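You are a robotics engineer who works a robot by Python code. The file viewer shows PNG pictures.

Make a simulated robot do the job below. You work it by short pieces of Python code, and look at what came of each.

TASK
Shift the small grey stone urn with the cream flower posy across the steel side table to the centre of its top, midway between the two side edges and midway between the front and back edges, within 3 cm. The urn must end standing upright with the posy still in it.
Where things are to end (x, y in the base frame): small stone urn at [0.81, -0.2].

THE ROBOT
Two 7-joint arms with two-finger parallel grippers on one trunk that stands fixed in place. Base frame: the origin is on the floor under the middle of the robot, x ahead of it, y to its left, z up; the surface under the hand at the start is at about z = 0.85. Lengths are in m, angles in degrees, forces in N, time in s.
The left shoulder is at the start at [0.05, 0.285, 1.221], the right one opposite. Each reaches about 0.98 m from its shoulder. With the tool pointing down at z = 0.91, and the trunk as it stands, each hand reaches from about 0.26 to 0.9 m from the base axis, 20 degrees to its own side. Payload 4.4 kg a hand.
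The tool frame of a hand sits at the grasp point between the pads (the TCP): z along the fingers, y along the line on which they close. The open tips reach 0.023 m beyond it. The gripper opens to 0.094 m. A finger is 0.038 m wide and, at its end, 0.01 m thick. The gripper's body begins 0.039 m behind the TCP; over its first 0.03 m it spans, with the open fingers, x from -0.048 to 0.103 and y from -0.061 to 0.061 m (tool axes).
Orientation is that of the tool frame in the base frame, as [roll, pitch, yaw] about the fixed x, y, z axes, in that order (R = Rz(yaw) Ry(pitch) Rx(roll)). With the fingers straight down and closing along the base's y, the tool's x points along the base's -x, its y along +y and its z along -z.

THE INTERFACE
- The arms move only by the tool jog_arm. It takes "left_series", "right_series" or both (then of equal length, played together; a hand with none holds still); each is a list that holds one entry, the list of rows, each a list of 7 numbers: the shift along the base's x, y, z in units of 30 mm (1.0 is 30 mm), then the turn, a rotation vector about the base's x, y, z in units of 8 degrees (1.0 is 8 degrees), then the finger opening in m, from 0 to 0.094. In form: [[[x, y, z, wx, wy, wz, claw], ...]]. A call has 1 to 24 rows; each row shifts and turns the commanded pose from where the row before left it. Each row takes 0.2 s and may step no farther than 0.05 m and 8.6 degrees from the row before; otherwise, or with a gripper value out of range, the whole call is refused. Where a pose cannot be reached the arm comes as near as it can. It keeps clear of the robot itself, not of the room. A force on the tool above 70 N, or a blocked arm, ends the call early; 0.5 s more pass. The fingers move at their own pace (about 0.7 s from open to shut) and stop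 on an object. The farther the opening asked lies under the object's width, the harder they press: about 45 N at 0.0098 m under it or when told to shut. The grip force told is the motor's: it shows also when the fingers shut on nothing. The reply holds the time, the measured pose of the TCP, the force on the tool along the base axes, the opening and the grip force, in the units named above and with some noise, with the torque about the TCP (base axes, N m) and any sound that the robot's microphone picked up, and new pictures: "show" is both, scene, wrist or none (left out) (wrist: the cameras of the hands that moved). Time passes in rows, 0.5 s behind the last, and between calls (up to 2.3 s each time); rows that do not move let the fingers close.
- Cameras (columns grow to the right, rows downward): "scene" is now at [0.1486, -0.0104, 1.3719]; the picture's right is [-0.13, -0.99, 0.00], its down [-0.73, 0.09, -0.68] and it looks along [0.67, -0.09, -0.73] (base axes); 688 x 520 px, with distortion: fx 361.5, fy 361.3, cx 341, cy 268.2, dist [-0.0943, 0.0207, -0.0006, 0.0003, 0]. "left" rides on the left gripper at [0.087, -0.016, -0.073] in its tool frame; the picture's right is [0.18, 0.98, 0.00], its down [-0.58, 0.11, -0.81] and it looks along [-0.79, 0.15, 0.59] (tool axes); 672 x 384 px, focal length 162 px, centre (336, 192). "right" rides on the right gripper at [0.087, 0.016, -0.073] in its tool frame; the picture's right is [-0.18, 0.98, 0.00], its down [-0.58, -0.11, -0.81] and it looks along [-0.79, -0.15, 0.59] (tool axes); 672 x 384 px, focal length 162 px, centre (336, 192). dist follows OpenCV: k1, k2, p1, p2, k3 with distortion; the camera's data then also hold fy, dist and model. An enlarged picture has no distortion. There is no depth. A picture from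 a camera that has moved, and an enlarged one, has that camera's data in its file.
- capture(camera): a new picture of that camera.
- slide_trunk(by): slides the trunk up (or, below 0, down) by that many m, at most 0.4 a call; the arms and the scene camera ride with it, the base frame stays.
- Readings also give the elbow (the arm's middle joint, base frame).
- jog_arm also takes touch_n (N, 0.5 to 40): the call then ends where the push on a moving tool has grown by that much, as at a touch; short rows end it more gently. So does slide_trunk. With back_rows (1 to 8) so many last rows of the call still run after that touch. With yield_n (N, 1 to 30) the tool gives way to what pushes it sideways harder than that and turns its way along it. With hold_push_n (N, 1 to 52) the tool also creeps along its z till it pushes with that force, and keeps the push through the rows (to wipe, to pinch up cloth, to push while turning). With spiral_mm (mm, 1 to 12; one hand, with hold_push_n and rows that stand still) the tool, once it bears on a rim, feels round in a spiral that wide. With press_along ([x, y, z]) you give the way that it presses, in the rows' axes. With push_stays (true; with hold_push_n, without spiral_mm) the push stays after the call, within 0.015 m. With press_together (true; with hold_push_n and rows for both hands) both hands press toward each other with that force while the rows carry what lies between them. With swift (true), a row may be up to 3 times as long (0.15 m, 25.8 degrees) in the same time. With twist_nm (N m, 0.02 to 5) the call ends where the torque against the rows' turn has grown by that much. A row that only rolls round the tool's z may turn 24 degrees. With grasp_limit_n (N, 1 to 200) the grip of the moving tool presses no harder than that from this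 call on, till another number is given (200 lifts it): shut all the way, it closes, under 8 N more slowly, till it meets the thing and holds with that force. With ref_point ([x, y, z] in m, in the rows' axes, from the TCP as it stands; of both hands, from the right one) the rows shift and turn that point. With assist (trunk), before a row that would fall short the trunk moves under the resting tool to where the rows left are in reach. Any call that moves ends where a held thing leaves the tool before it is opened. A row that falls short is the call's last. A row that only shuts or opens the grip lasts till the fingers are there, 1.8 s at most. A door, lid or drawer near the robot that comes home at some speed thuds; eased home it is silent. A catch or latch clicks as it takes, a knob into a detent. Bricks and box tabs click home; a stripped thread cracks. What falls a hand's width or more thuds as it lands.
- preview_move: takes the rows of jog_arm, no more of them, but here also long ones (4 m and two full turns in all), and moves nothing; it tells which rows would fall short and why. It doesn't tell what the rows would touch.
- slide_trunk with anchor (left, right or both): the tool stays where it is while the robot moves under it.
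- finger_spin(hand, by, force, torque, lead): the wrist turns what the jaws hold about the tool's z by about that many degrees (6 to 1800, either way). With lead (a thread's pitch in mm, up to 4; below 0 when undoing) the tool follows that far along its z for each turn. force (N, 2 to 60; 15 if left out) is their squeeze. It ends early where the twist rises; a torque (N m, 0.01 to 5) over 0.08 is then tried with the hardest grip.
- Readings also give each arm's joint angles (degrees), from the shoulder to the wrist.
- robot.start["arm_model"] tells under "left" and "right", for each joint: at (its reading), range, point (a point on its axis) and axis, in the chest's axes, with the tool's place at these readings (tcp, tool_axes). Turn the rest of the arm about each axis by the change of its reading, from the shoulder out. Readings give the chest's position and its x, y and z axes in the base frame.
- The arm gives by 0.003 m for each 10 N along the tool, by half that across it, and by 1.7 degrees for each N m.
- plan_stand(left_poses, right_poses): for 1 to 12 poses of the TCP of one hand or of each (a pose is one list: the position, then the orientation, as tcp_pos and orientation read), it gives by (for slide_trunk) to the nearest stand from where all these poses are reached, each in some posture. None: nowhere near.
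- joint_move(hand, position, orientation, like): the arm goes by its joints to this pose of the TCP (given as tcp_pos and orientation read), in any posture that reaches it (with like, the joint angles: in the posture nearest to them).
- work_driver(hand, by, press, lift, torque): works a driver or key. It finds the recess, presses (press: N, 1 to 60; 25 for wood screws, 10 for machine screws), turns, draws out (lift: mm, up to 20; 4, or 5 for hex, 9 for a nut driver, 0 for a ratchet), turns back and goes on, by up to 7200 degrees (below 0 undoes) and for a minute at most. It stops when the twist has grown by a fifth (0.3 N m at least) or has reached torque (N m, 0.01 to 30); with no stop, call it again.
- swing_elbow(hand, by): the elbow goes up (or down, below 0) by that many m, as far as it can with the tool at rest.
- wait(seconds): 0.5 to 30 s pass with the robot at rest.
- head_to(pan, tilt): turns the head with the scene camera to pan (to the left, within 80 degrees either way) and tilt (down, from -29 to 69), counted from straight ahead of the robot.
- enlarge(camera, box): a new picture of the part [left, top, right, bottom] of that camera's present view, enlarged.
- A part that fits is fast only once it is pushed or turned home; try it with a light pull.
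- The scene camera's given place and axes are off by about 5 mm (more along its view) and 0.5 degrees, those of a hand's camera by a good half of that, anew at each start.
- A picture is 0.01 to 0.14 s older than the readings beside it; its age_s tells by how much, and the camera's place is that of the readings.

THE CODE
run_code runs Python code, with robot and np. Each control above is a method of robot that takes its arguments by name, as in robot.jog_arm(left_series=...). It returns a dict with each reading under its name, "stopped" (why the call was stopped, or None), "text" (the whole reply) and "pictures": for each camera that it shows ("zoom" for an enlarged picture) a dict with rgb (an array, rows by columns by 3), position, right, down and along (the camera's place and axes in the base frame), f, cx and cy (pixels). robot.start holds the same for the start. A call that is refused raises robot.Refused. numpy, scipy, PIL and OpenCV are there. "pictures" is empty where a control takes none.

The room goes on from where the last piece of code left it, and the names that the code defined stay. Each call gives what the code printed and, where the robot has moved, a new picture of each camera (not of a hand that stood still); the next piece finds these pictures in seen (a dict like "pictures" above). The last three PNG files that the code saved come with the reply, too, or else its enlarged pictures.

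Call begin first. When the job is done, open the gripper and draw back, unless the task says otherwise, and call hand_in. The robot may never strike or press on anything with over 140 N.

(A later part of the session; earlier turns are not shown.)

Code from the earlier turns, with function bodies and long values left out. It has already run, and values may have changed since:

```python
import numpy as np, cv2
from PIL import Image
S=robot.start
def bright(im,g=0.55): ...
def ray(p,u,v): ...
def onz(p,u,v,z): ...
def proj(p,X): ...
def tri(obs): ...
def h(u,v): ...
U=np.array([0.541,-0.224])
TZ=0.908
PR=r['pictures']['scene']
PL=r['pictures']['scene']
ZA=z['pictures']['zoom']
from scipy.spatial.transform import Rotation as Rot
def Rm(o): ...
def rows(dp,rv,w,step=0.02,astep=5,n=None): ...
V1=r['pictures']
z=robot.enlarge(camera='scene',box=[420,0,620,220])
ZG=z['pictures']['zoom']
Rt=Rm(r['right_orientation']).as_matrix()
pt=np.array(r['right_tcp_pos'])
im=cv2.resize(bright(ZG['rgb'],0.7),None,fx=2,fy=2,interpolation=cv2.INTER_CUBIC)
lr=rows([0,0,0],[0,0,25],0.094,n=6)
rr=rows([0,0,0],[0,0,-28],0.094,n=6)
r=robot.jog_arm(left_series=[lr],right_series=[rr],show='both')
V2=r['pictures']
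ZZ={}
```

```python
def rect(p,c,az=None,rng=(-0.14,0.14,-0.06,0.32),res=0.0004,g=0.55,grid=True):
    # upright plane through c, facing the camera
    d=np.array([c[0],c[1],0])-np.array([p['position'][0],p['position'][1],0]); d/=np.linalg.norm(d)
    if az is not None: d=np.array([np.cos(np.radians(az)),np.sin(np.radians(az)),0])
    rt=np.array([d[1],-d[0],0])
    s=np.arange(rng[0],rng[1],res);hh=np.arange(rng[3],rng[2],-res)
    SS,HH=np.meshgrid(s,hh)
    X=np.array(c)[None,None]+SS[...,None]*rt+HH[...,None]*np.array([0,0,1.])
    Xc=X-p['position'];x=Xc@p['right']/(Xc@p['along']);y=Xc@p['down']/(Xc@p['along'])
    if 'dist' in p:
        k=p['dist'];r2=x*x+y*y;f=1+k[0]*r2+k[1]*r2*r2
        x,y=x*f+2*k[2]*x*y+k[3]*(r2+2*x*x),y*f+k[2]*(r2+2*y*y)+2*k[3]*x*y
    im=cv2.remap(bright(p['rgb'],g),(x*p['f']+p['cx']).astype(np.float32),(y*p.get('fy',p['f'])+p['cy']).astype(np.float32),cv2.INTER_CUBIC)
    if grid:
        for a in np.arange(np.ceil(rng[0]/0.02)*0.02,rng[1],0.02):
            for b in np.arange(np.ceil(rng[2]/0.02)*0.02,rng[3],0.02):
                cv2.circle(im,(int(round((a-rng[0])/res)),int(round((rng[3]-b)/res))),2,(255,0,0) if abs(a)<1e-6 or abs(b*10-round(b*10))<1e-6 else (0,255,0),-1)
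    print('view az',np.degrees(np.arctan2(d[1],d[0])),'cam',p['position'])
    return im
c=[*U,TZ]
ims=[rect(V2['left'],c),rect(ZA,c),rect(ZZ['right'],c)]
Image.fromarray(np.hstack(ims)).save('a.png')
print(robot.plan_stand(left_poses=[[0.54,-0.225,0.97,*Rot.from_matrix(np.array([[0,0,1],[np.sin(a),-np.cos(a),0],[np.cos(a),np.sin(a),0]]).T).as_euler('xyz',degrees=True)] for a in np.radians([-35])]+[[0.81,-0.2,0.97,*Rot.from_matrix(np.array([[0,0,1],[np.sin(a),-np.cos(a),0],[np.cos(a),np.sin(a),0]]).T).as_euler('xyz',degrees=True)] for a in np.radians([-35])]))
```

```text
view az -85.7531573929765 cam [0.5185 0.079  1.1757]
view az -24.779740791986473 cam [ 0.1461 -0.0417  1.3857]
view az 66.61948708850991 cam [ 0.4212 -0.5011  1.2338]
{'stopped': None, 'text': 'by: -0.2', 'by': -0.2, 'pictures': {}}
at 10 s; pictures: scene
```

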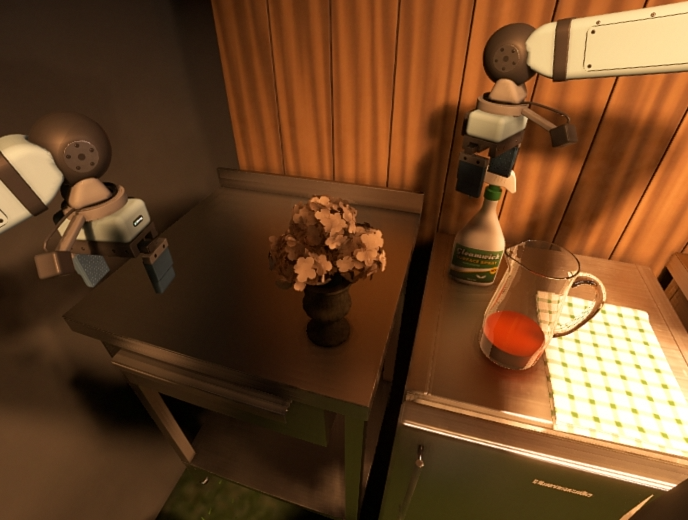

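View /workdir/runs/start0/a.png

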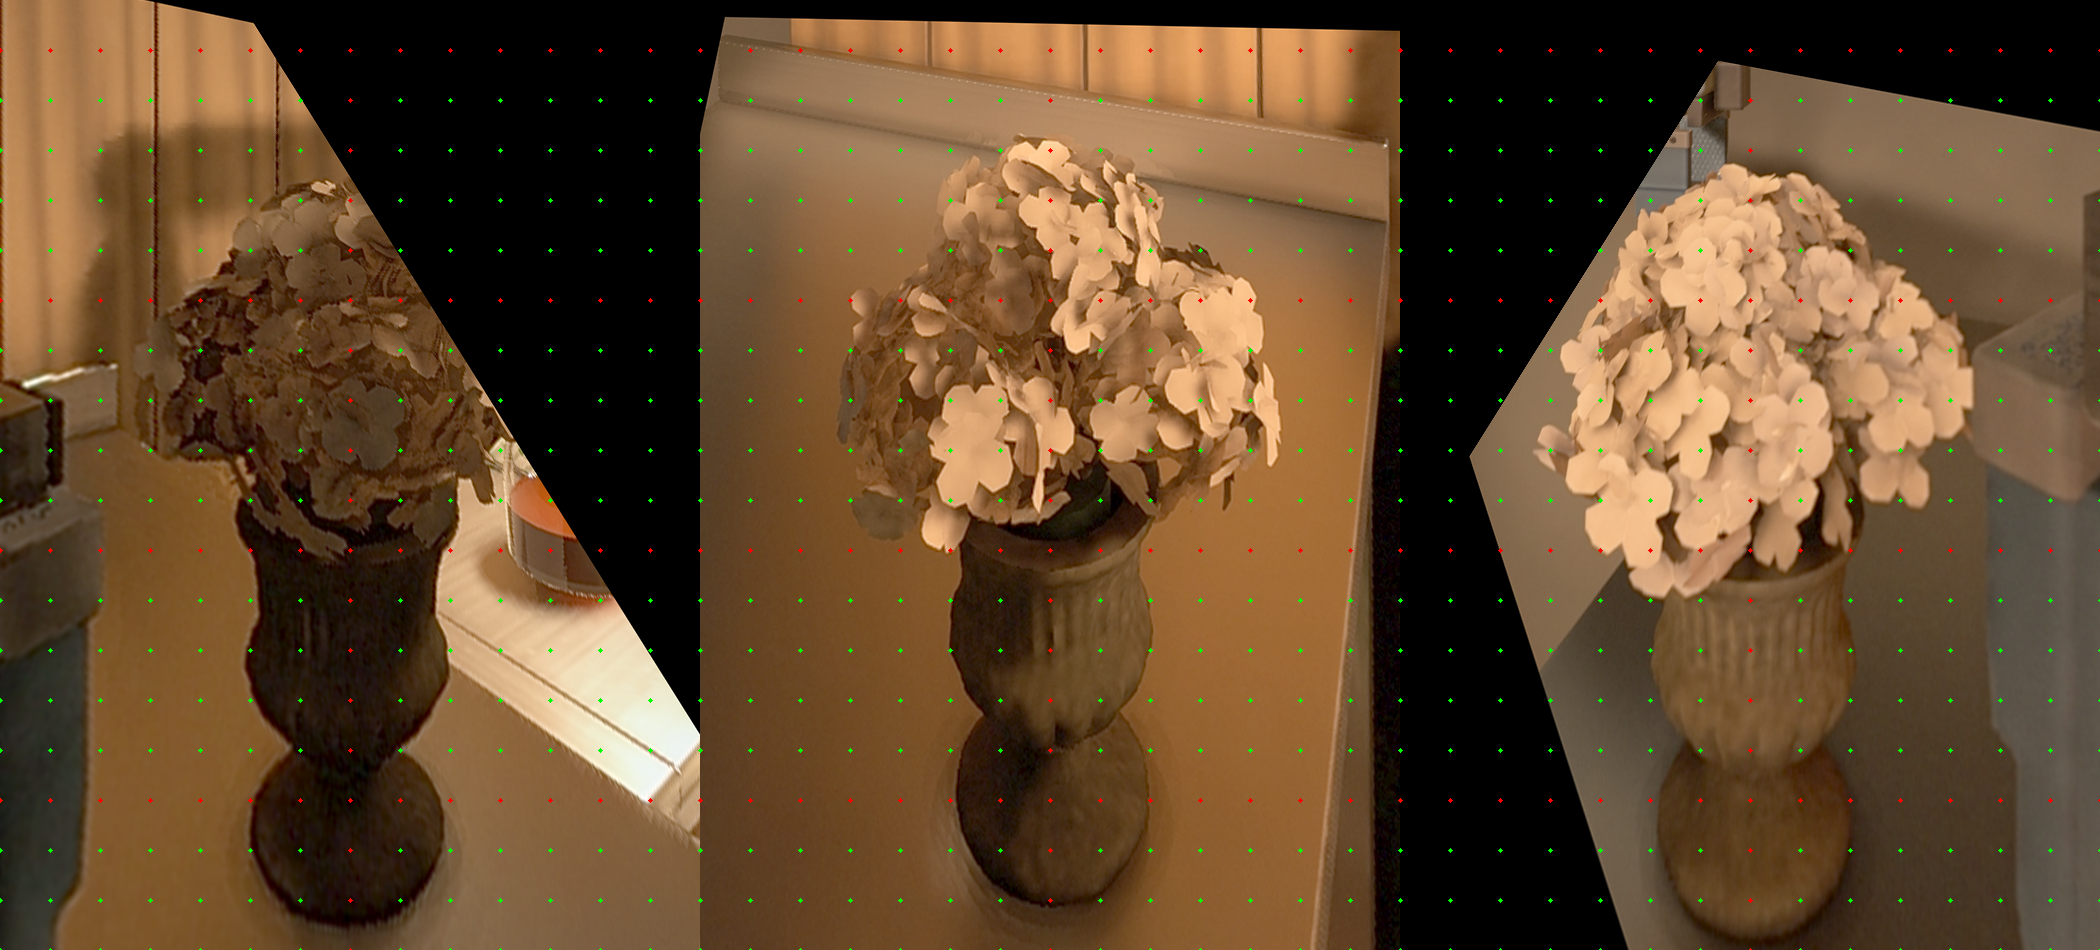

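```python
import warnings; warnings.filterwarnings('ignore')
ST=[]
def zoom_on(cam,pts,pad=20):
    p=robot.capture(camera=cam)['pictures'][cam]
    P=proj(p,pts);H,W=p['rgb'].shape[:2]
    b=[int(max(0,P[:,0].min()-pad)),int(max(0,P[:,1].min()-pad)),int(min(W,P[:,0].max()+pad)),int(min(H,P[:,1].max()+pad))]
    return robot.enlarge(camera=cam,box=b)['pictures']['zoom']
def posybox(U): return [[U[0]+0.09*np.cos(a),U[1]+0.09*np.sin(a),zz] for a in np.linspace(0,6.28,12) for zz in (1.02,1.1)]+[[*U,1.17]]
ST.append(zoom_on('scene',posybox(U),5))
for i in range(3):
    r=robot.slide_trunk(by=0.04); r=robot.wait(seconds=0.6)
    ST.append(zoom_on('scene',posybox(U),5)); print(ST[-1]['position'],ST[-1]['f'])
print(r['text'])
Image.fromarray(np.hstack([bright(s['rgb'],0.6) for s in (ST[0],ST[3])])).save('st.png')
```

```text
[ 0.146  -0.0417  1.4277] 1410.6
[ 0.1461 -0.0417  1.4702] 1499.8
[ 0.1462 -0.0417  1.5102] 1559.0
time_s: 14.9
left_tcp_pos: [0.5995, 0.0424, 1.2208]
left_orientation: [179.9, 0.0, 144.8]
left_ft_force: [0.4, 0.1, 0.4]
left_mean force: [-0.14, 0.02, -0.32]
left_moment: [0.04, -0.01, -0.02]
left_width: 0.0939
left_gripper_force: 0.0
left_joint angles: [84.2, 19.5, -77.2, 91.3, 84.7, -100.9, 35.6]
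left_elbow: [0.4548, 0.4036, 1.3099]
right_tcp_pos: [0.5094, -0.491, 1.2804]
right_orientation: [-180.0, -0.1, -162.9]
right_ft_force: [-0.5, -0.3, 0.1]
right_mean force: [0.19, 0.01, 0.04]
right_moment: [0.0, -0.02, 0.02]
right_width: 0.0941
right_gripper_force: 0.1
right_joint angles: [-24.8, 117.4, 22.4, 108.4, 112.2, -78.0, 10.0]
right_elbow: [0.1515, -0.656, 1.5198]
trunk travel left (down, up): [-0.425, 0.139]
chest position: [0.0001, 0.0001, 1.3448]
chest axes: [[1.0, 0.0, 0.0], [0.0, 1.0, 0.0], [0.0, 0.0, 1.0]]
head pan, tilt: [-27.9, 38.0]
at 15 s; pictures: scene, right, left, st.png
```

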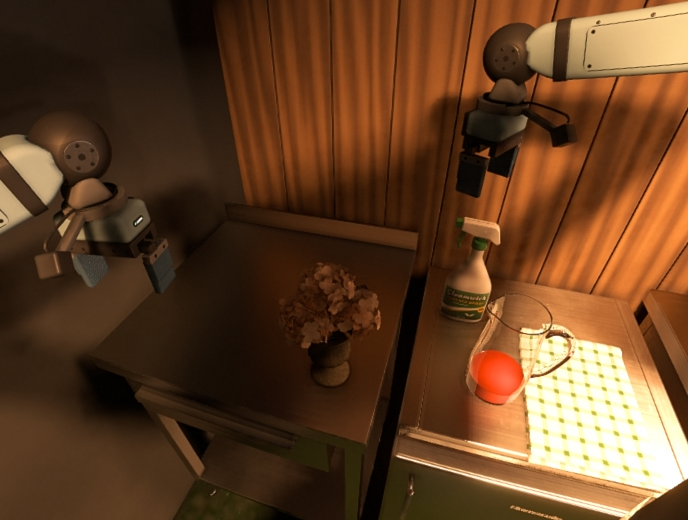

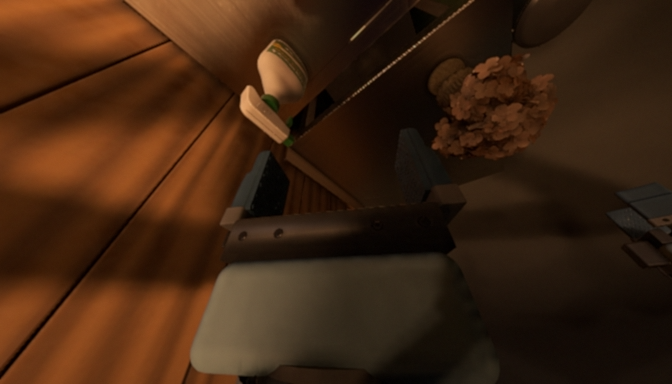

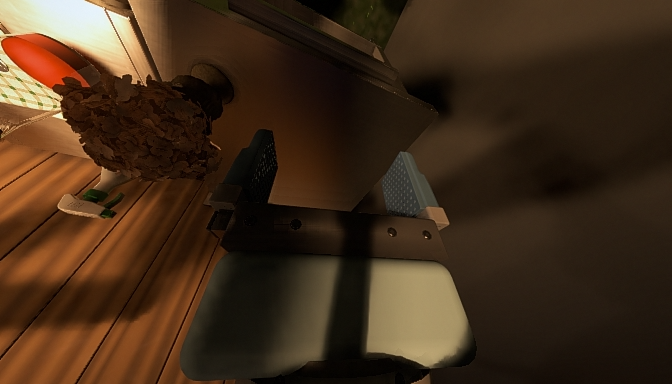

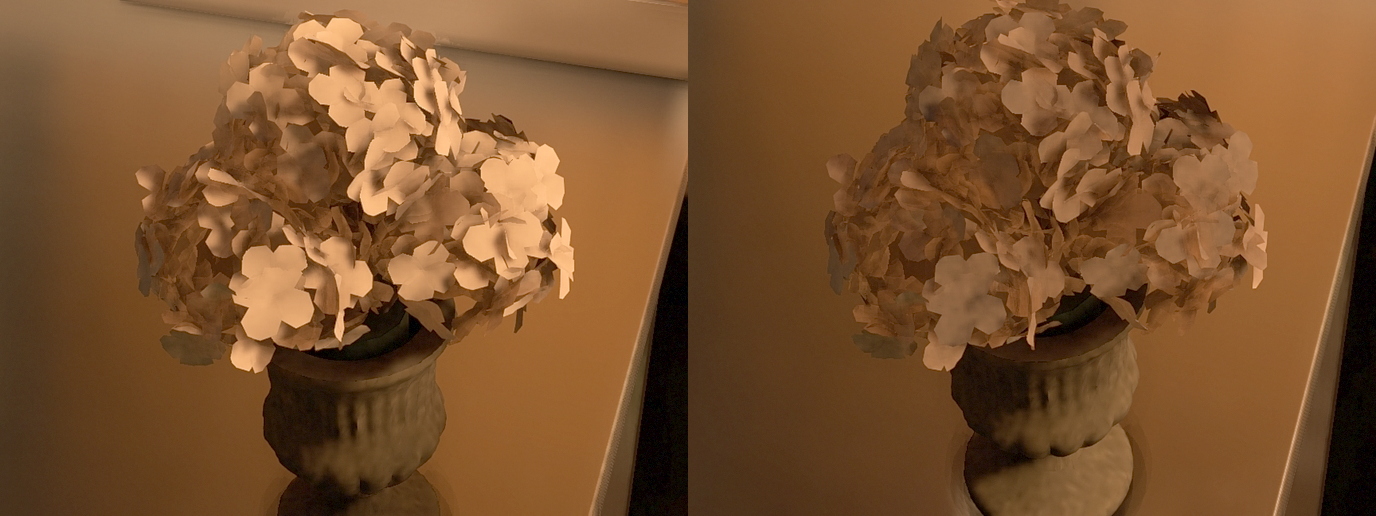

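```python
def gray(p): 
    g=np.log(p['rgb'].astype(np.float32).mean(2)+6); return cv2.GaussianBlur(g,(0,0),0.8)
def sweep(ref,others,dmin,dmax,n=160,sig=5):
    H,W=ref['rgb'].shape[:2]
    uu,vv=np.meshgrid(np.arange(W),np.arange(H))
    D=ref['along']+((uu-ref['cx'])/ref['f'])[...,None]*ref['right']+((vv-ref['cy'])/ref['f'])[...,None]*ref['down']
    bl=lambda a:cv2.GaussianBlur(a,(0,0),sig)
    g0=gray(ref);m0=bl(g0);v0=bl(g0*g0)-m0*m0
    gs=[gray(o) for o in others];best=np.full((H,W),-9.);bd=np.zeros((H,W))
    for d in np.linspace(dmin,dmax,n):
        X=ref['position']+D*d;s=0
        for o,g in zip(others,gs):
            Xc=X-o['position'];a=Xc@o['along']
            w=cv2.remap(g,(Xc@o['right']/a*o['f']+o['cx']).astype(np.float32),(Xc@o['down']/a*o['f']+o['cy']).astype(np.float32),cv2.INTER_LINEAR)
            m=bl(w);s=s+(bl(w*g0)-m*m0)/np.sqrt((np.maximum(bl(w*w)-m*m,0)+2e-4)*(np.maximum(v0,0)+2e-4))
        s=s/len(others);k=s>best;best[k]=s[k];bd[k]=d
    return ref['position']+D*bd[...,None],best
X,sc_=sweep(ST[1],[ST[0],ST[2],ST[3]],0.40,0.68,n=140)
ok=sc_>0.75
P=X[ok];rad=np.hypot(P[:,0]-U[0],P[:,1]-U[1]);az=np.degrees(np.arctan2(P[:,1]-U[1],P[:,0]-U[0]))%360
col=bright(ST[1]['rgb'],0.6)[ok]
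top=np.full((700,700,3),255,np.uint8);side=np.full((700,900,3),255,np.uint8)
cm=lambda t:cv2.applyColorMap((np.clip(t,0,1)*255).astype(np.uint8)[:,None],cv2.COLORMAP_JET)[:,0,::-1]
k=(rad<0.115)&(P[:,2]<1.10)&(P[:,2]>0.94)
u=(350-(P[k,1]-U[1])*3000).astype(int);v=(350-(P[k,0]-U[0])*3000).astype(int)
top[v,u]=cm((P[k,2]-1.0)/0.1)
for rr_ in (0.04,0.06,0.08,0.1): cv2.circle(top,(350,350),int(rr_*3000),(0,0,0),1)
k=(rad<0.115)&(az>70)&(az<250)&(P[:,2]<1.14)&(P[:,2]>0.94)
side[((1.14-P[k,2])*3490).astype(int),((az[k]-70)*4.99).astype(int)]=cm((rad[k]-0.03)/0.07)
for zz in np.arange(0.96,1.13,0.02): cv2.putText(side,'%.2f'%zz,(0,int((1.14-zz)*3490)),0,0.5,(0,0,0));cv2.line(side,(0,int((1.14-zz)*3490)),(900,int((1.14-zz)*3490)),(200,200,200))
for a in range(80,250,20): cv2.putText(side,str(a),(int((a-70)*5),690),0,0.5,(0,0,0))
Image.fromarray(np.hstack([top,side])).save('a.png')
for a in range(90,230,10):
    out=[]
    for z0 in (0.96,0.98,1.0,1.02,1.035,1.05,1.065,1.08):
        k=(az>=a-5)&(az<a+5)&(P[:,2]>=z0)&(P[:,2]<z0+0.015)&(rad<0.115)
        out.append('%3d'%(np.percentile(rad[k],95)*1000) if k.sum()>20 else '  -')
    print(a,*out)
```

```text
90  33  46  35   -   -   -  88  88
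100   -   -  51   -   -   -  88  90
110  56   -  50  58   -  84  89  87
120  56  69   -  62  67  81  83  84
130  36  68  83  39   -  81  79  84
140  32  41  36  41   -  60  68  73
150  30  36  52  61   -  56  58  69
160  28  30  31  40  41  50  55  59
170  31  36  35 105 109  32  44  55
180  31  31  85 103  42  39  50  59
190  32  75  36  42  43  68  70  83
200  59  33   -  45  47  62  80  84
210   - 113  34  46  52  76  84  89
220 114   -   -   -  75  80  95  93
at 15 s; pictures: a.png
```

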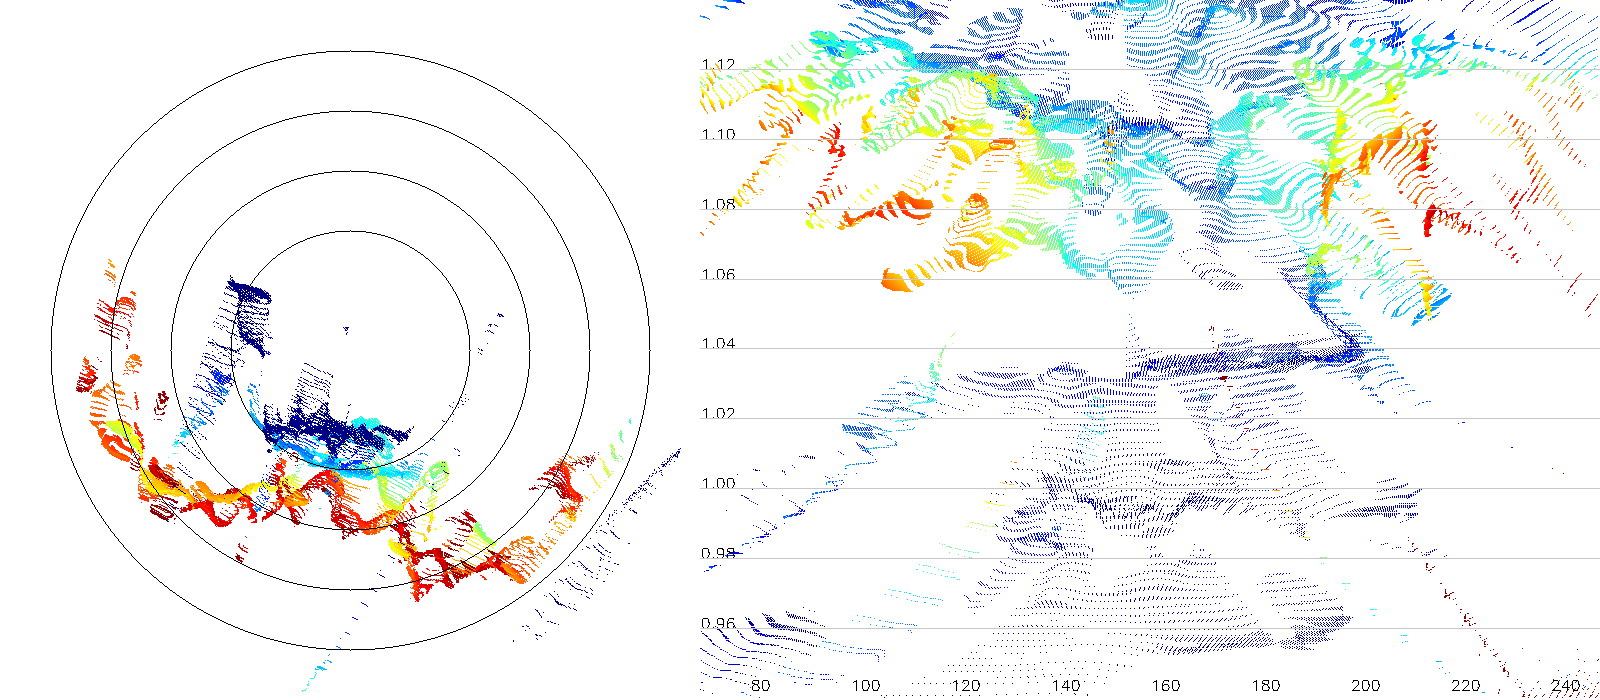

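```python
from scipy.optimize import least_squares
AM=S['arm_model']
def fk(hand,q,cz):
    m=AM[hand];Rc=np.eye(3);t=np.zeros(3);pts=[]
    for i in range(7):
        p=np.array(m['point'][i]);a=np.array(m['axis'][i]);a=a/np.linalg.norm(a)
        pts.append(Rc@p+t)
        Ri=Rot.from_rotvec(a*np.radians(q[i]-m['at'][i])).as_matrix()
        t=Rc@(p-Ri@p)+t;Rc=Rc@Ri
    o=np.array([0,0,cz])
    return Rc@np.array(m['tcp'])+t+o,Rc@np.array(m['tool_axes']).T,np.array(pts)+o
print(fk('left',r['left_joint angles'],r['chest position'][2])[:2])
def Rside(psi,th):
    a=np.radians(psi);t=np.radians(th)
    zt=np.array([np.cos(a)*np.cos(t),np.sin(a)*np.cos(t),-np.sin(t)]);xt=np.array([np.cos(a)*np.sin(t),np.sin(a)*np.sin(t),np.cos(t)])
    return np.stack([xt,np.cross(zt,xt),zt],1)
def ik(hand,p,R,cz,q0):
    rg=np.array(AM[hand]['range'])
    def f(q):
        pp,RR,_=fk(hand,q,cz);return np.r_[(pp-p)*10,Rot.from_matrix(RR@R.T).as_rotvec(),(q-q0)*1e-5]
    s=least_squares(f,np.clip(q0,rg[:,0]+3.1,rg[:,1]-3.1),bounds=(rg[:,0]+3,rg[:,1]-3),max_nfev=60)
    return s.x,np.linalg.norm(s.fun[:6])
rs=np.random.RandomState(0)
for hand,psi in [('left',-15),('right',-24)]:
  rg=np.array(AM[hand]['range'])
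  for cz in (1.12,1.22,1.34):
    for nm,p in [('pick',[0.532,-0.221,0.962]),('place',[0.801,-0.197,0.962])]:
        sol=[]
        for i in range(10):
            q,e=ik(hand,np.array(p),Rside(psi,3),cz,rs.uniform(rg[:,0],rg[:,1]))
            if e<5e-3: sol.append((fk(hand,q,cz)[2][3],q))
        sol.sort(key=lambda s:s[0][2])
        print(hand,cz,nm,len(sol))
        for el,q in sol[::max(1,len(sol)//3)]: print('    ',el.round(2),q.round(0))
```

```text
(array([0.5996, 0.0423, 1.2206]), array([[-0.8182,  0.5749, -0.0001],
       [ 0.5749,  0.8182, -0.0006],
       [-0.0003, -0.0005, -1.    ]]))
left 1.12 pick 9
     [0.21 0.13 0.77] [  23.  -20.  -55.   94.  -51.  -58. -133.]
     [0.27 0.16 0.79] [  33.  -15.  -63.   94.  -45.  -66. -125.]
     [0.33 0.19 0.82] [  41.  -11.  -70.   94.  -39.  -73. -117.]
left 1.12 place 7
     [0.37 0.13 0.9 ] [  53.  -20.  -43.   52.  -42.  -36. -117.]
     [0.39 0.15 0.91] [ 57. -17. -51.  52. 143.  39.  69.]
     [0.4  0.16 0.92] [  59.  -15.  -57.   52.  -34.  -40. -108.]
     [0.43 0.18 0.97] [ 68. -11. -74.  52. -24. -45. -95.]
left 1.22 pick 3
     [0.25 0.19 0.86] [ 28. -11. -66.  88. 127.  60.  67.]
     [0.31 0.21 0.9 ] [ 38.  -8. -76.  88. 134.  68.  75.]
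     [0.34 0.22 0.93] [  44.   -7.  -82.   88.  -41.  -73. -100.]
left 1.22 place 5
     [0.36 0.13 0.99] [ 51. -20. -48.  42. -58. -31. -96.]
     [0.36 0.13 0.99] [ 51. -20. -48.  42. 122.  31.  84.]
     [0.38 0.14 1.  ] [ 55. -17. -60.  42. -49. -35. -90.]
     [0.4  0.16 1.03] [ 60. -15. -73.  42. 140.  39.  96.]
     [0.41 0.16 1.03] [ 62. -15. -76.  42. -38. -40. -82.]
left 1.34 pick 6
     [0.16 0.16 0.95] [  14.  -16.  -55.   75.  -77.  -43. -101.]
     [0.23 0.19 0.97] [ 25. -10. -70.  75. -64. -55. -95.]
     [0.35 0.21 1.06] [ 47.  -7. -97.  75. -41. -73. -80.]
left 1.34 place 0
right 1.12 pick 7
     [ 0.12 -0.29  0.7 ] [  6.   1. -23. 129. 127.  65.  37.]
     [ 0.17 -0.39  0.73] [  15.   16.  -34.  129.  -49.  -79. -131.]
     [ 0.35 -0.55  1.  ] [ 68.  42. -92. 129. 161. 112.  94.]
     [ 0.35 -0.55  1.01] [  70.   42.  -94.  129.  -18. -112.  -84.]
right 1.12 place 6
     [ 0.3  -0.19  0.79] [ 35. -13.  -7.  83. 122.  45.  43.]
     [ 0.36 -0.37  0.84] [ 46.  13. -41.  83. 142.  67.  66.]
     [ 0.45 -0.38  1.21] [ 105.   15. -136.   83. -161.   79.  128.]
right 1.22 pick 3
     [ 0.18 -0.49  0.88] [  20.   31.  -52.  121.  -50.  -86. -106.]
     [ 0.25 -0.53  0.95] [ 35.  39. -70. 121. -41. -97. -95.]
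     [ 0.34 -0.54  1.06] [  61.   41.  -99.  121.  -27. -109.  -77.]
right 1.22 place 6
     [ 0.27 -0.2   0.87] [  30.  -12.   -6.   76.  -69.  -38. -122.]
     [ 0.26 -0.14  0.89] [ 29. -20.   4.  76. 104.  30.  53.]
     [ 0.37 -0.41  0.98] [ 52.  20. -64.  76. -34. -71. -91.]
right 1.34 pick 6
     [-0.01 -0.22  0.93] [-11.  -9. -12. 108.  98.  34.  70.]
     [-0.02 -0.16  0.94] [-12. -17.  -6. 108.  93.  26.  68.]
     [ 0.11 -0.45  0.96] [  7.  25. -45. 108. -63. -72. -96.]
right 1.34 place 7
     [ 0.27 -0.24  0.98] [ 29.  -5. -15.  62.  99.  40.  85.]
     [ 0.26 -0.21  0.98] [ 28. -10.  -7.  62. -89. -35. -96.]
     [ 0.35 -0.37  1.05] [ 45.  15. -62.  62. 134.  64. 100.]
     [ 0.45 -0.35  1.24] [  78.   11. -130.   62.    2.  -77.  -47.]
at 15 s; pictures: none, as the robot has not moved
```

```python
def eul(R): return Rot.from_matrix(R).as_euler('xyz',degrees=True).tolist()
cz=r['chest position'][2];q0=np.array(r['left_joint angles'])
pA=np.array([0.50,0.03,1.20]);RA=Rside(-20,10)
q1,e=ik('left',pA,RA,cz,np.array([55,15,-85,105,-35,-85,-90.]));print(q1,e)
for t in np.linspace(0,1,9):
    p,R,pts=fk('left',q0+(q1-q0)*t,cz);print(p.round(3),(p+R@[0.1,0,-0.08]).round(3),'wrist',pts[5].round(2),'elbow',pts[3].round(2))
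print(eul(RA))
for psi in (-20,-30):
  for czz in (1.17,1.22):
    q,e=ik('left',np.array([0.801,-0.197,0.975]),Rside(psi,4),czz,np.array([65,-10,-85,50,-30,-40,-85.]));print(psi,czz,q.round(0),e,fk('left',q,czz)[2][3])
```

```text
[  55.5533   29.3994  -77.3707  130.6248  -12.6772  -77.7256 -107.473 ] 1.259884967638958e-05
[0.6   0.042 1.221] [0.518 0.1   1.301] wrist [0.6  0.04 1.38] elbow [0.45 0.41 1.31]
[0.601 0.044 1.193] [0.531 0.125 1.263] wrist [0.57 0.04 1.35] elbow [0.45 0.42 1.28]
[0.601 0.044 1.172] [0.549 0.141 1.239] wrist [0.55 0.04 1.32] elbow [0.44 0.42 1.26]
[0.596 0.043 1.16 ] [0.565 0.144 1.231] wrist [0.52 0.05 1.3 ] elbow [0.43 0.43 1.24]
[0.587 0.039 1.154] [0.573 0.136 1.237] wrist [0.48 0.05 1.28] elbow [0.42 0.44 1.21]
[0.573 0.036 1.156] [0.566 0.119 1.253] wrist [0.45 0.06 1.26] elbow [0.41 0.45 1.19]
[0.554 0.032 1.165] [0.541 0.095 1.275] wrist [0.42 0.06 1.25] elbow [0.39 0.46 1.17]
[0.53 0.03 1.18] [0.498 0.072 1.297] wrist [0.38 0.07 1.24] elbow [0.38 0.47 1.15]
[0.5  0.03 1.2 ] [0.442 0.051 1.312] wrist [0.35 0.08 1.23] elbow [0.36 0.47 1.14]
[180.0, -80.0, -20.000000000000004]
-20 1.17 [ 69. -10. -81.  51. -23. -40. -88.] 1.9508933845174947e-06 [0.4333 0.1936 1.0234]
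-20 1.22 [ 66. -12. -83.  45. -30. -37. -81.] 5.606704714537495e-08 [0.4218 0.1811 1.0534]
-30 1.17 [ 70.  -7. -83.  52. -22. -29. -87.] 7.780984793621147e-06 [0.4398 0.2149 1.0287]
-30 1.22 [ 66.  -9. -83.  47. -33. -27. -79.] 1.8434261889526657e-07 [0.4273 0.2019 1.0542]
at 15 s; pictures: none, as the robot has not moved
```

```python
r=robot.joint_move(hand='left',position=pA.tolist(),orientation=eul(RA),like=q1.tolist()); print(r['text'])
```

```text
time_s: 18.2
left_tcp_pos: [0.4999, 0.03, 1.2014]
left_orientation: [-179.9, -80.0, -20.2]
left_ft_force: [0.3, -0.1, 0.5]
left_moment: [-0.03, 0.0, 0.0]
left_width: 0.0939
left_gripper_force: 0.1
left_joint angles: [64.3, 30.6, -85.7, 130.7, -10.9, -79.3, -99.6]
left_elbow: [0.3855, 0.4797, 1.1841]
right_tcp_pos: [0.5082, -0.4918, 1.2811]
right_orientation: [-180.0, -0.1, -162.9]
right_ft_force: [0.0, 0.1, 0.1]
right_moment: [0.0, 0.0, -0.01]
right_width: 0.0941
right_gripper_force: 0.1
right_joint angles: [-24.7, 117.4, 22.4, 108.4, 112.3, -78.1, 10.0]
right_elbow: [0.1495, -0.6527, 1.5192]
trunk travel left (down, up): [-0.425, 0.139]
chest position: [-0.0008, -0.0002, 1.345]
chest axes: [[1.0, 0.0, -0.0001], [0.0, 1.0, 0.0001], [0.0001, -0.0001, 1.0]]
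head pan, tilt: [-27.9, 38.0]
at 18 s; pictures: scene, left
```

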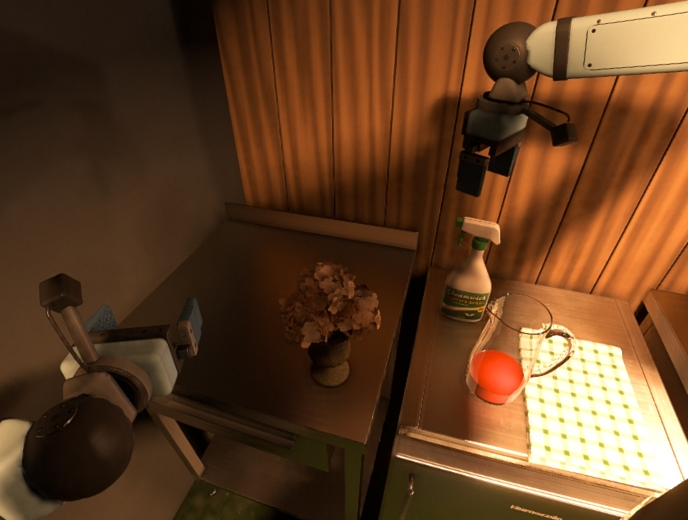

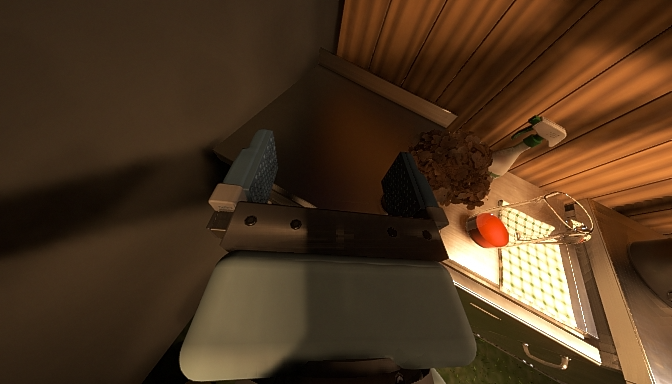

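```python
r=robot.slide_trunk(by=-0.12); print(r['left_tcp_pos'],r['right_tcp_pos'],r['chest position'])
def path(r,hand,wps,w,step=0.015,astep=4):
    p=np.array(r[hand+'_tcp_pos']);R=Rm(r[hand+'_orientation']).as_matrix();out=[]
    for p1,R1 in wps:
        p1=np.array(p1)
        out+=rows(p1-p,np.degrees(Rot.from_matrix(R1@R.T).as_rotvec()),w,step,astep);p,R=p1,R1
    return out
def brief(r,h='left'):
    print('stopped',r['stopped'],'|',*[f"{k}={r.get(h+'_'+k)}" for k in ('tcp_pos','orientation','ft_force','mean force','moment','width','gripper_force','elbow','joint angles')],'chest',r['chest position'][2])
    for l in r['text'].split('\n'):
        if not l.startswith(('left_','right_','chest','trunk','head','time')): print('  >',l)
psi=-17;dv=np.array([np.cos(np.radians(psi)),np.sin(np.radians(psi))])
RG=Rside(psi,3)
rw=path(r,'left',[([0.41,-0.04,1.07],Rside(psi,6)),([*(U-0.14*dv),1.01],RG)],0.094)
print(len(rw),robot.preview_move(left_series=[rw])['text'])
r=robot.jog_arm(left_series=[rw],show='both');brief(r)
```

```text
[0.4999, 0.0291, 1.0804] [0.5087, -0.4902, 1.1617] [0.0004, 0.0004, 1.2271]
19 every row is in reach
stopped None | tcp_pos=[0.406, -0.1818, 1.0089] orientation=[-176.5, -87.1, -20.3] ft_force=[0.0, -1.0, 0.7] mean force=None moment=[-0.02, -0.02, 0.01] width=0.0939 gripper_force=0.1 elbow=[0.3891, 0.2385, 0.9799] joint angles=[54.4, -3.6, -97.5, 108.7, -33.0, -96.0, -96.7] chest 1.2272
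  > left joints allow a turn about the tool's z of: [120.0, -130.0]
at 24 s; pictures: scene, right, left
```

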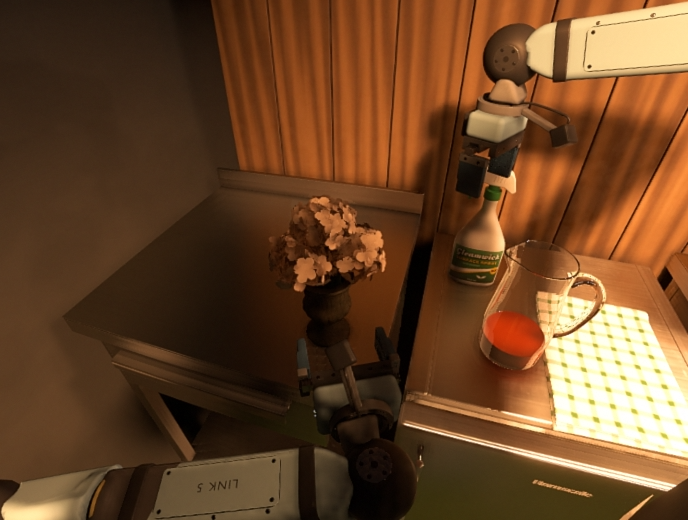

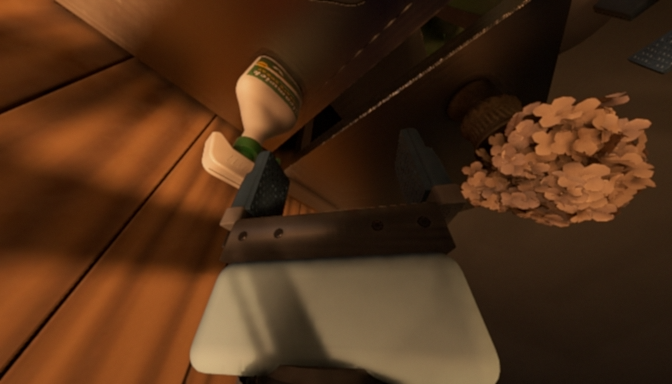

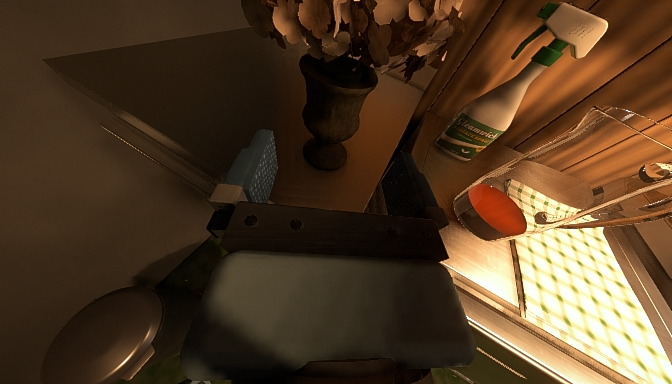

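```python
ZL=robot.enlarge(camera='left',box=[220,0,470,185])['pictures']['zoom']
V3=r['pictures']
im=rect(ZL,[*U,0.9],rng=(-0.12,0.12,-0.05,0.22),res=0.0003,g=0.4)
im2=rect(V3['left'],[*U,0.9],rng=(-0.12,0.12,-0.05,0.22),res=0.0003,g=0.4)
Image.fromarray(np.hstack([im])).save('a.png')
Image.fromarray(cv2.resize(bright(V3['left']['rgb'],0.45),None,fx=2,fy=2,interpolation=cv2.INTER_CUBIC)).save('b.png')
Image.fromarray(cv2.resize(bright(V3['scene']['rgb'],0.55),None,fx=2,fy=2,interpolation=cv2.INTER_CUBIC)).save('c.png')
```

```text
view az -21.831767544008834 cam [ 0.3458 -0.1458  1.1004]
view az -21.831767544008834 cam [ 0.3458 -0.1458  1.1004]
at 24 s; pictures: a.png, b.png, c.png
```

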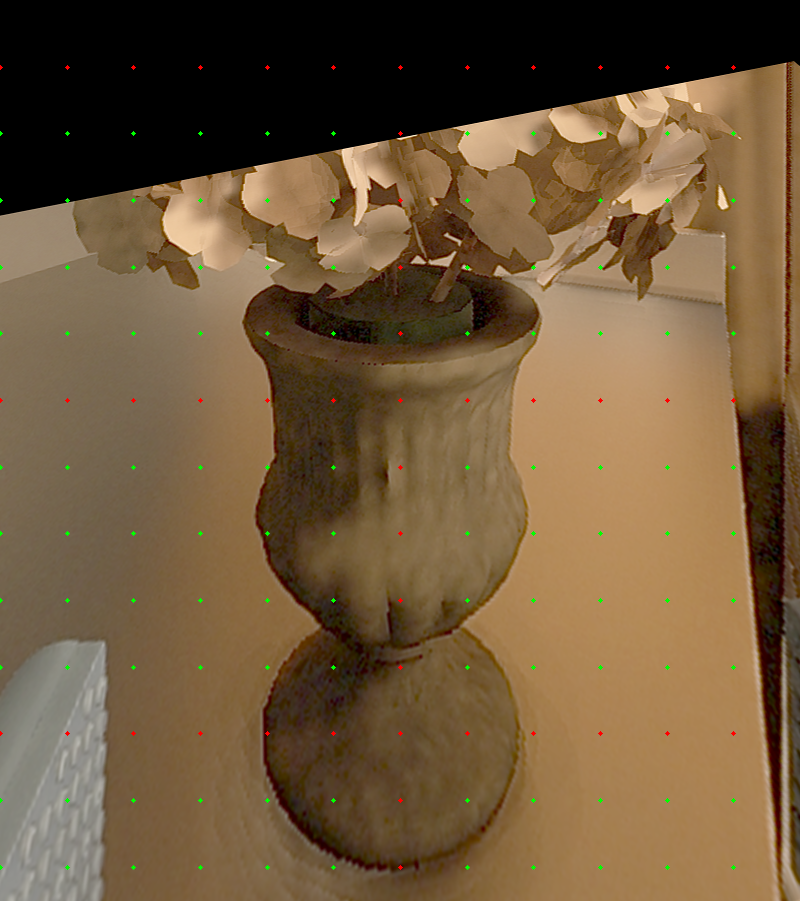

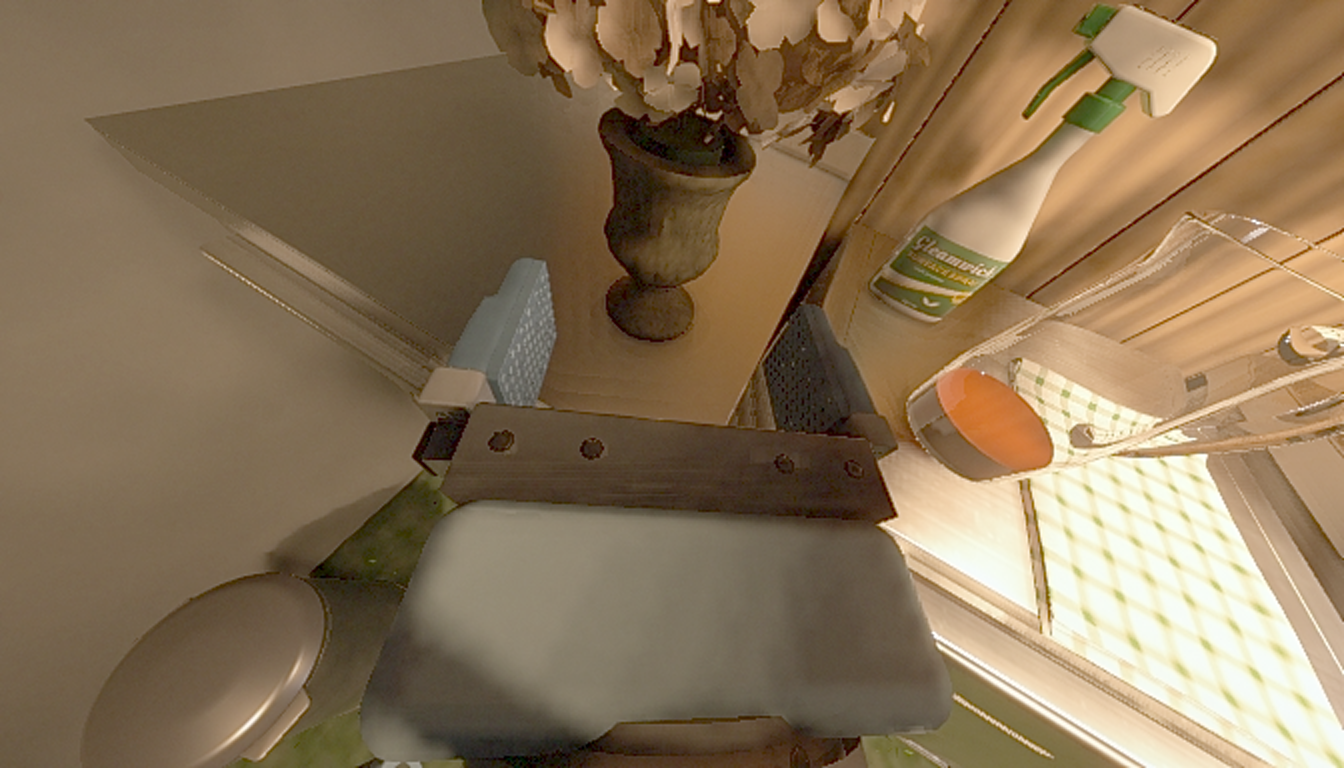

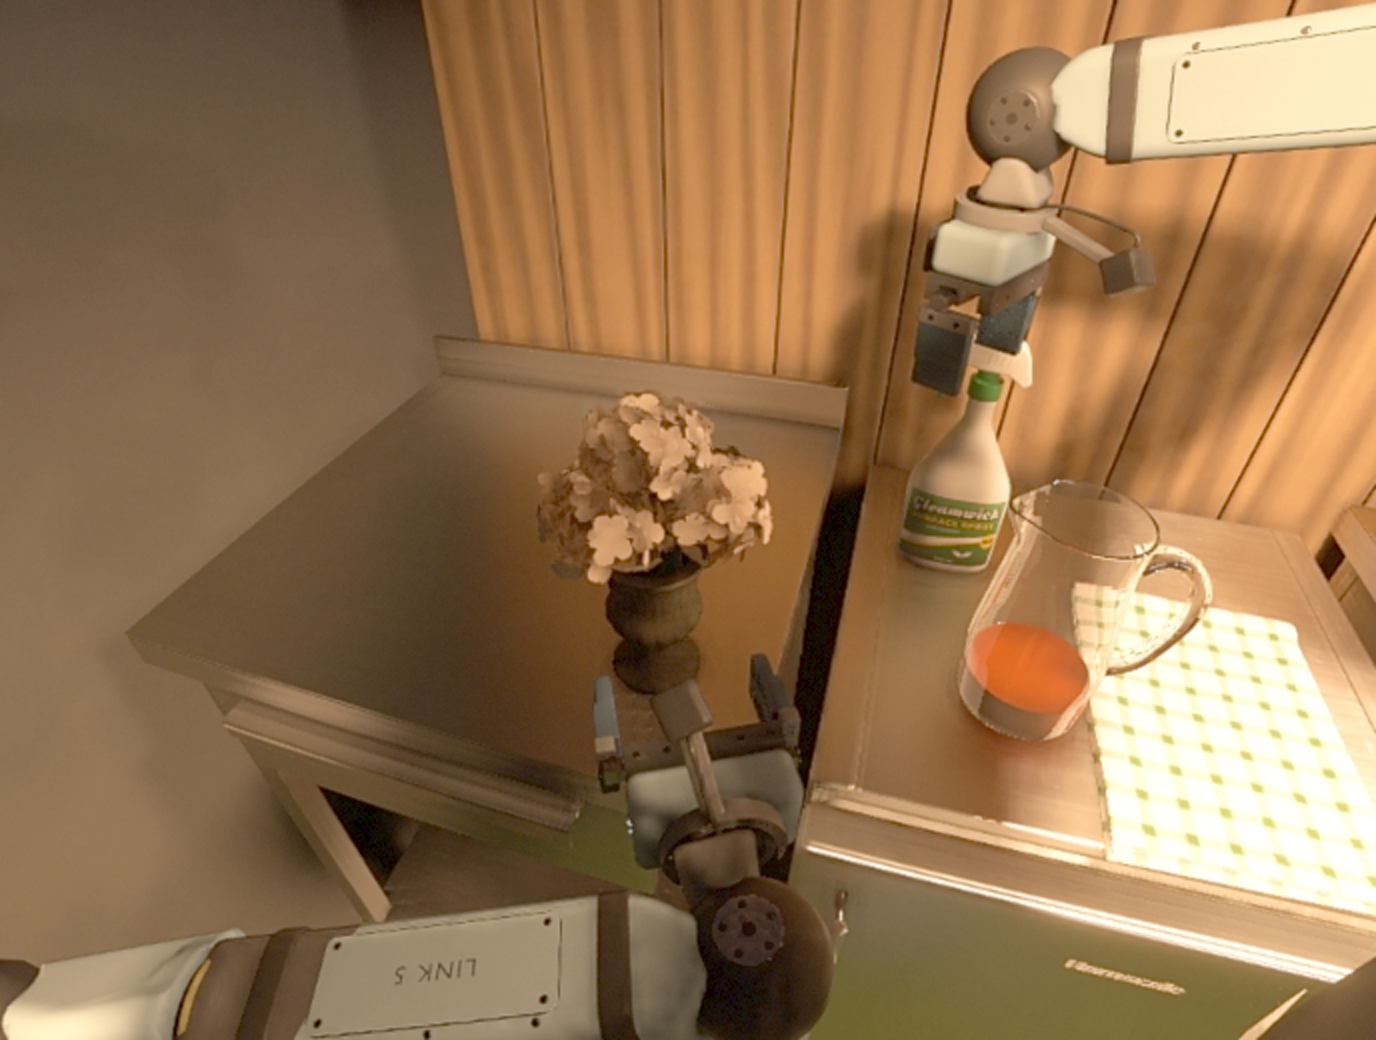

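```python
U=np.array([0.5423,-0.2218])
psi=-9;dv=np.array([np.cos(np.radians(psi)),np.sin(np.radians(psi))]);RG=Rside(psi,1.5)
r=robot.swing_elbow(hand='left',by=0.08);brief(r)
rw=path(r,'left',[([*(U-0.095*dv),0.972],RG)],0.094,step=0.008,astep=2)
pv=robot.preview_move(left_series=[rw])['text'];print(len(rw),pv)
if 'every row' in pv:
    r=robot.jog_arm(left_series=[rw],touch_n=6,show='both');brief(r)
    ZL=robot.enlarge(camera='left',box=[220,0,470,200])['pictures']['zoom']
    Image.fromarray(rect(ZL,[*U,0.9],az=psi,rng=(-0.12,0.12,-0.05,0.18),res=0.0003,g=0.4)).save('a.png')
```

```text
stopped None | tcp_pos=[0.4057, -0.1818, 1.0088] orientation=[-176.4, -87.3, -20.6] ft_force=[0.4, 0.1, -0.4] mean force=None moment=[0.02, -0.02, 0.01] width=0.0939 gripper_force=0.1 elbow=[0.4256, 0.2222, 1.0496] joint angles=[65.8, -5.8, -105.4, 108.8, -23.4, -101.6, -86.1] chest 1.225
8 every row is in reach
stopped None | tcp_pos=[0.4497, -0.2049, 0.9726] orientation=[177.7, -88.2, -6.7] ft_force=[0.7, -0.2, 0.6] mean force=None moment=[0.03, 0.03, 0.01] width=0.0939 gripper_force=0.2 elbow=[0.4134, 0.1971, 1.0305] joint angles=[62.6, -9.4, -105.1, 96.0, -25.0, -101.4, -83.1] chest 1.225
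  > left joints allow a turn about the tool's z of: [120.0, -180.0]
view az -9.0 cam [ 0.3833 -0.1775  1.0635]
at 28 s; pictures: scene, left, a.png
```

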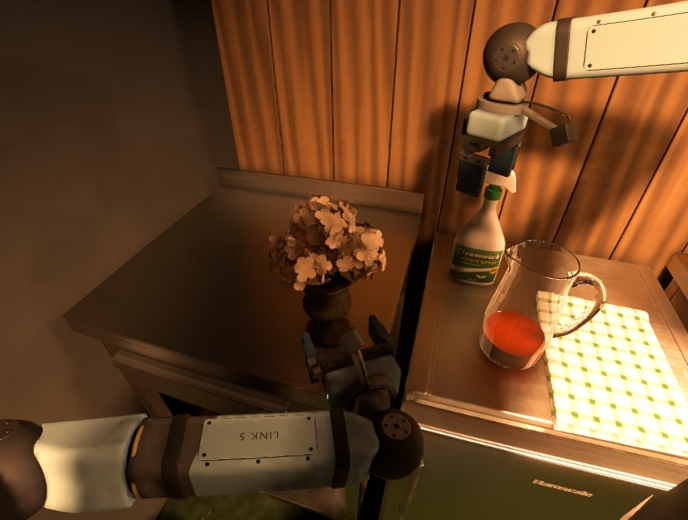

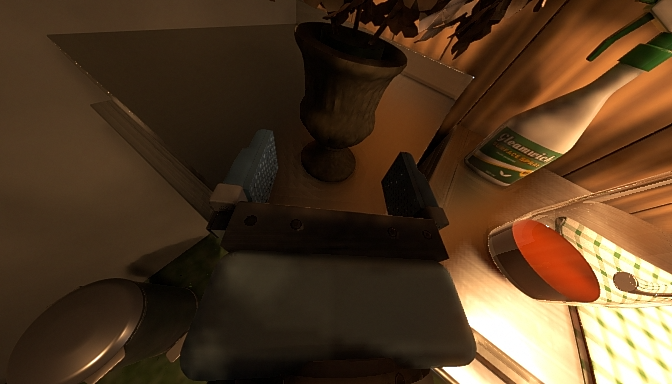

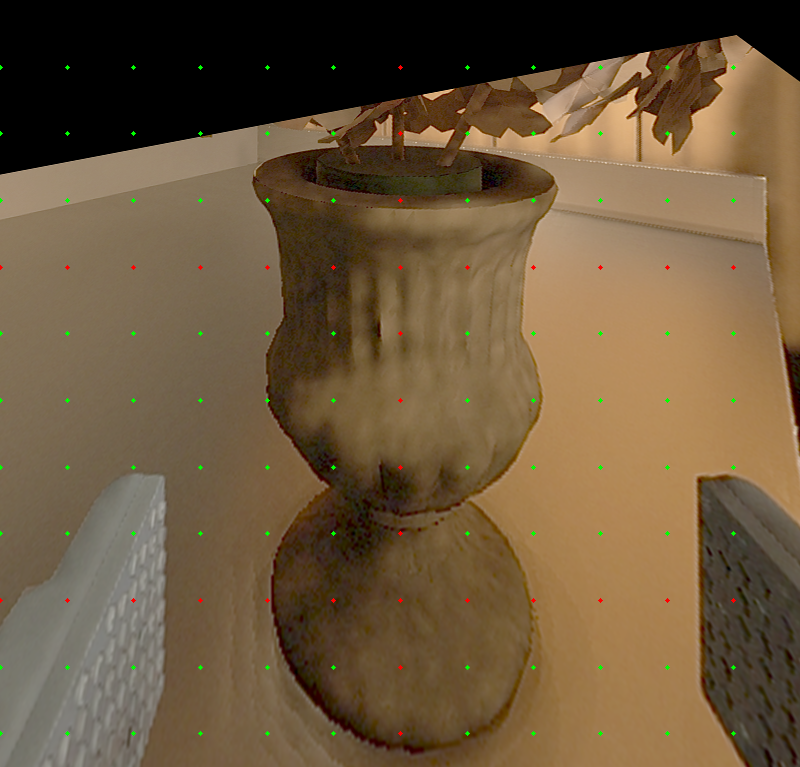

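```python
U=U+0.0007*np.array([dv[1],-dv[0]])
rw=path(r,'left',[([*(U-0.075*dv),0.971],RG),([*(U-0.04*dv),0.970],RG)],0.094,step=0.005,astep=2)
r=robot.jog_arm(left_series=[rw],touch_n=3,show='both');brief(r)
d=np.array(r['left_tcp_pos'][:2])-U;print('along',d@dv,'right',d@[dv[1],-dv[0]])
ZL=robot.enlarge(camera='left',box=[190,0,490,230])['pictures']['zoom']
Image.fromarray(rect(ZL,[*U,0.9],az=psi,rng=(-0.12,0.12,-0.05,0.18),res=0.0003,g=0.4)).save('a.png')
Zs=robot.enlarge(camera='scene',box=[255,190,415,390])['pictures']['zoom']
Image.fromarray(cv2.resize(bright(Zs['rgb'],0.5),None,fx=1.6,fy=1.6,interpolation=cv2.INTER_CUBIC)).save('b.png')
Zr=robot.enlarge(camera='right',box=[430,0,672,200])['pictures']['zoom']
Image.fromarray(rect(Zr,[*U,0.9],rng=(-0.18,0.12,-0.03,0.28),res=0.0004,g=0.5)).save('c.png')
```

```text
stopped None | tcp_pos=[0.5015, -0.2193, 0.9707] orientation=[178.0, -88.3, -6.9] ft_force=[-0.5, 0.0, 1.4] mean force=None moment=[-0.02, 0.01, -0.01] width=0.0939 gripper_force=0.1 elbow=[0.4177, 0.198, 1.0409] joint angles=[64.1, -9.8, -103.5, 88.8, -23.1, -94.3, -81.4] chest 1.2252
  > left joints allow a turn about the tool's z of: [120.0, -170.0]
along -0.04068877045888229 right 0.0032133053221535795
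view az -9.0 cam [ 0.4359 -0.1914  1.0608]
view az 66.68278755994928 cam [ 0.4215 -0.5025  1.2347]
at 31 s; pictures: scene, left, a.png, b.png, c.png
```

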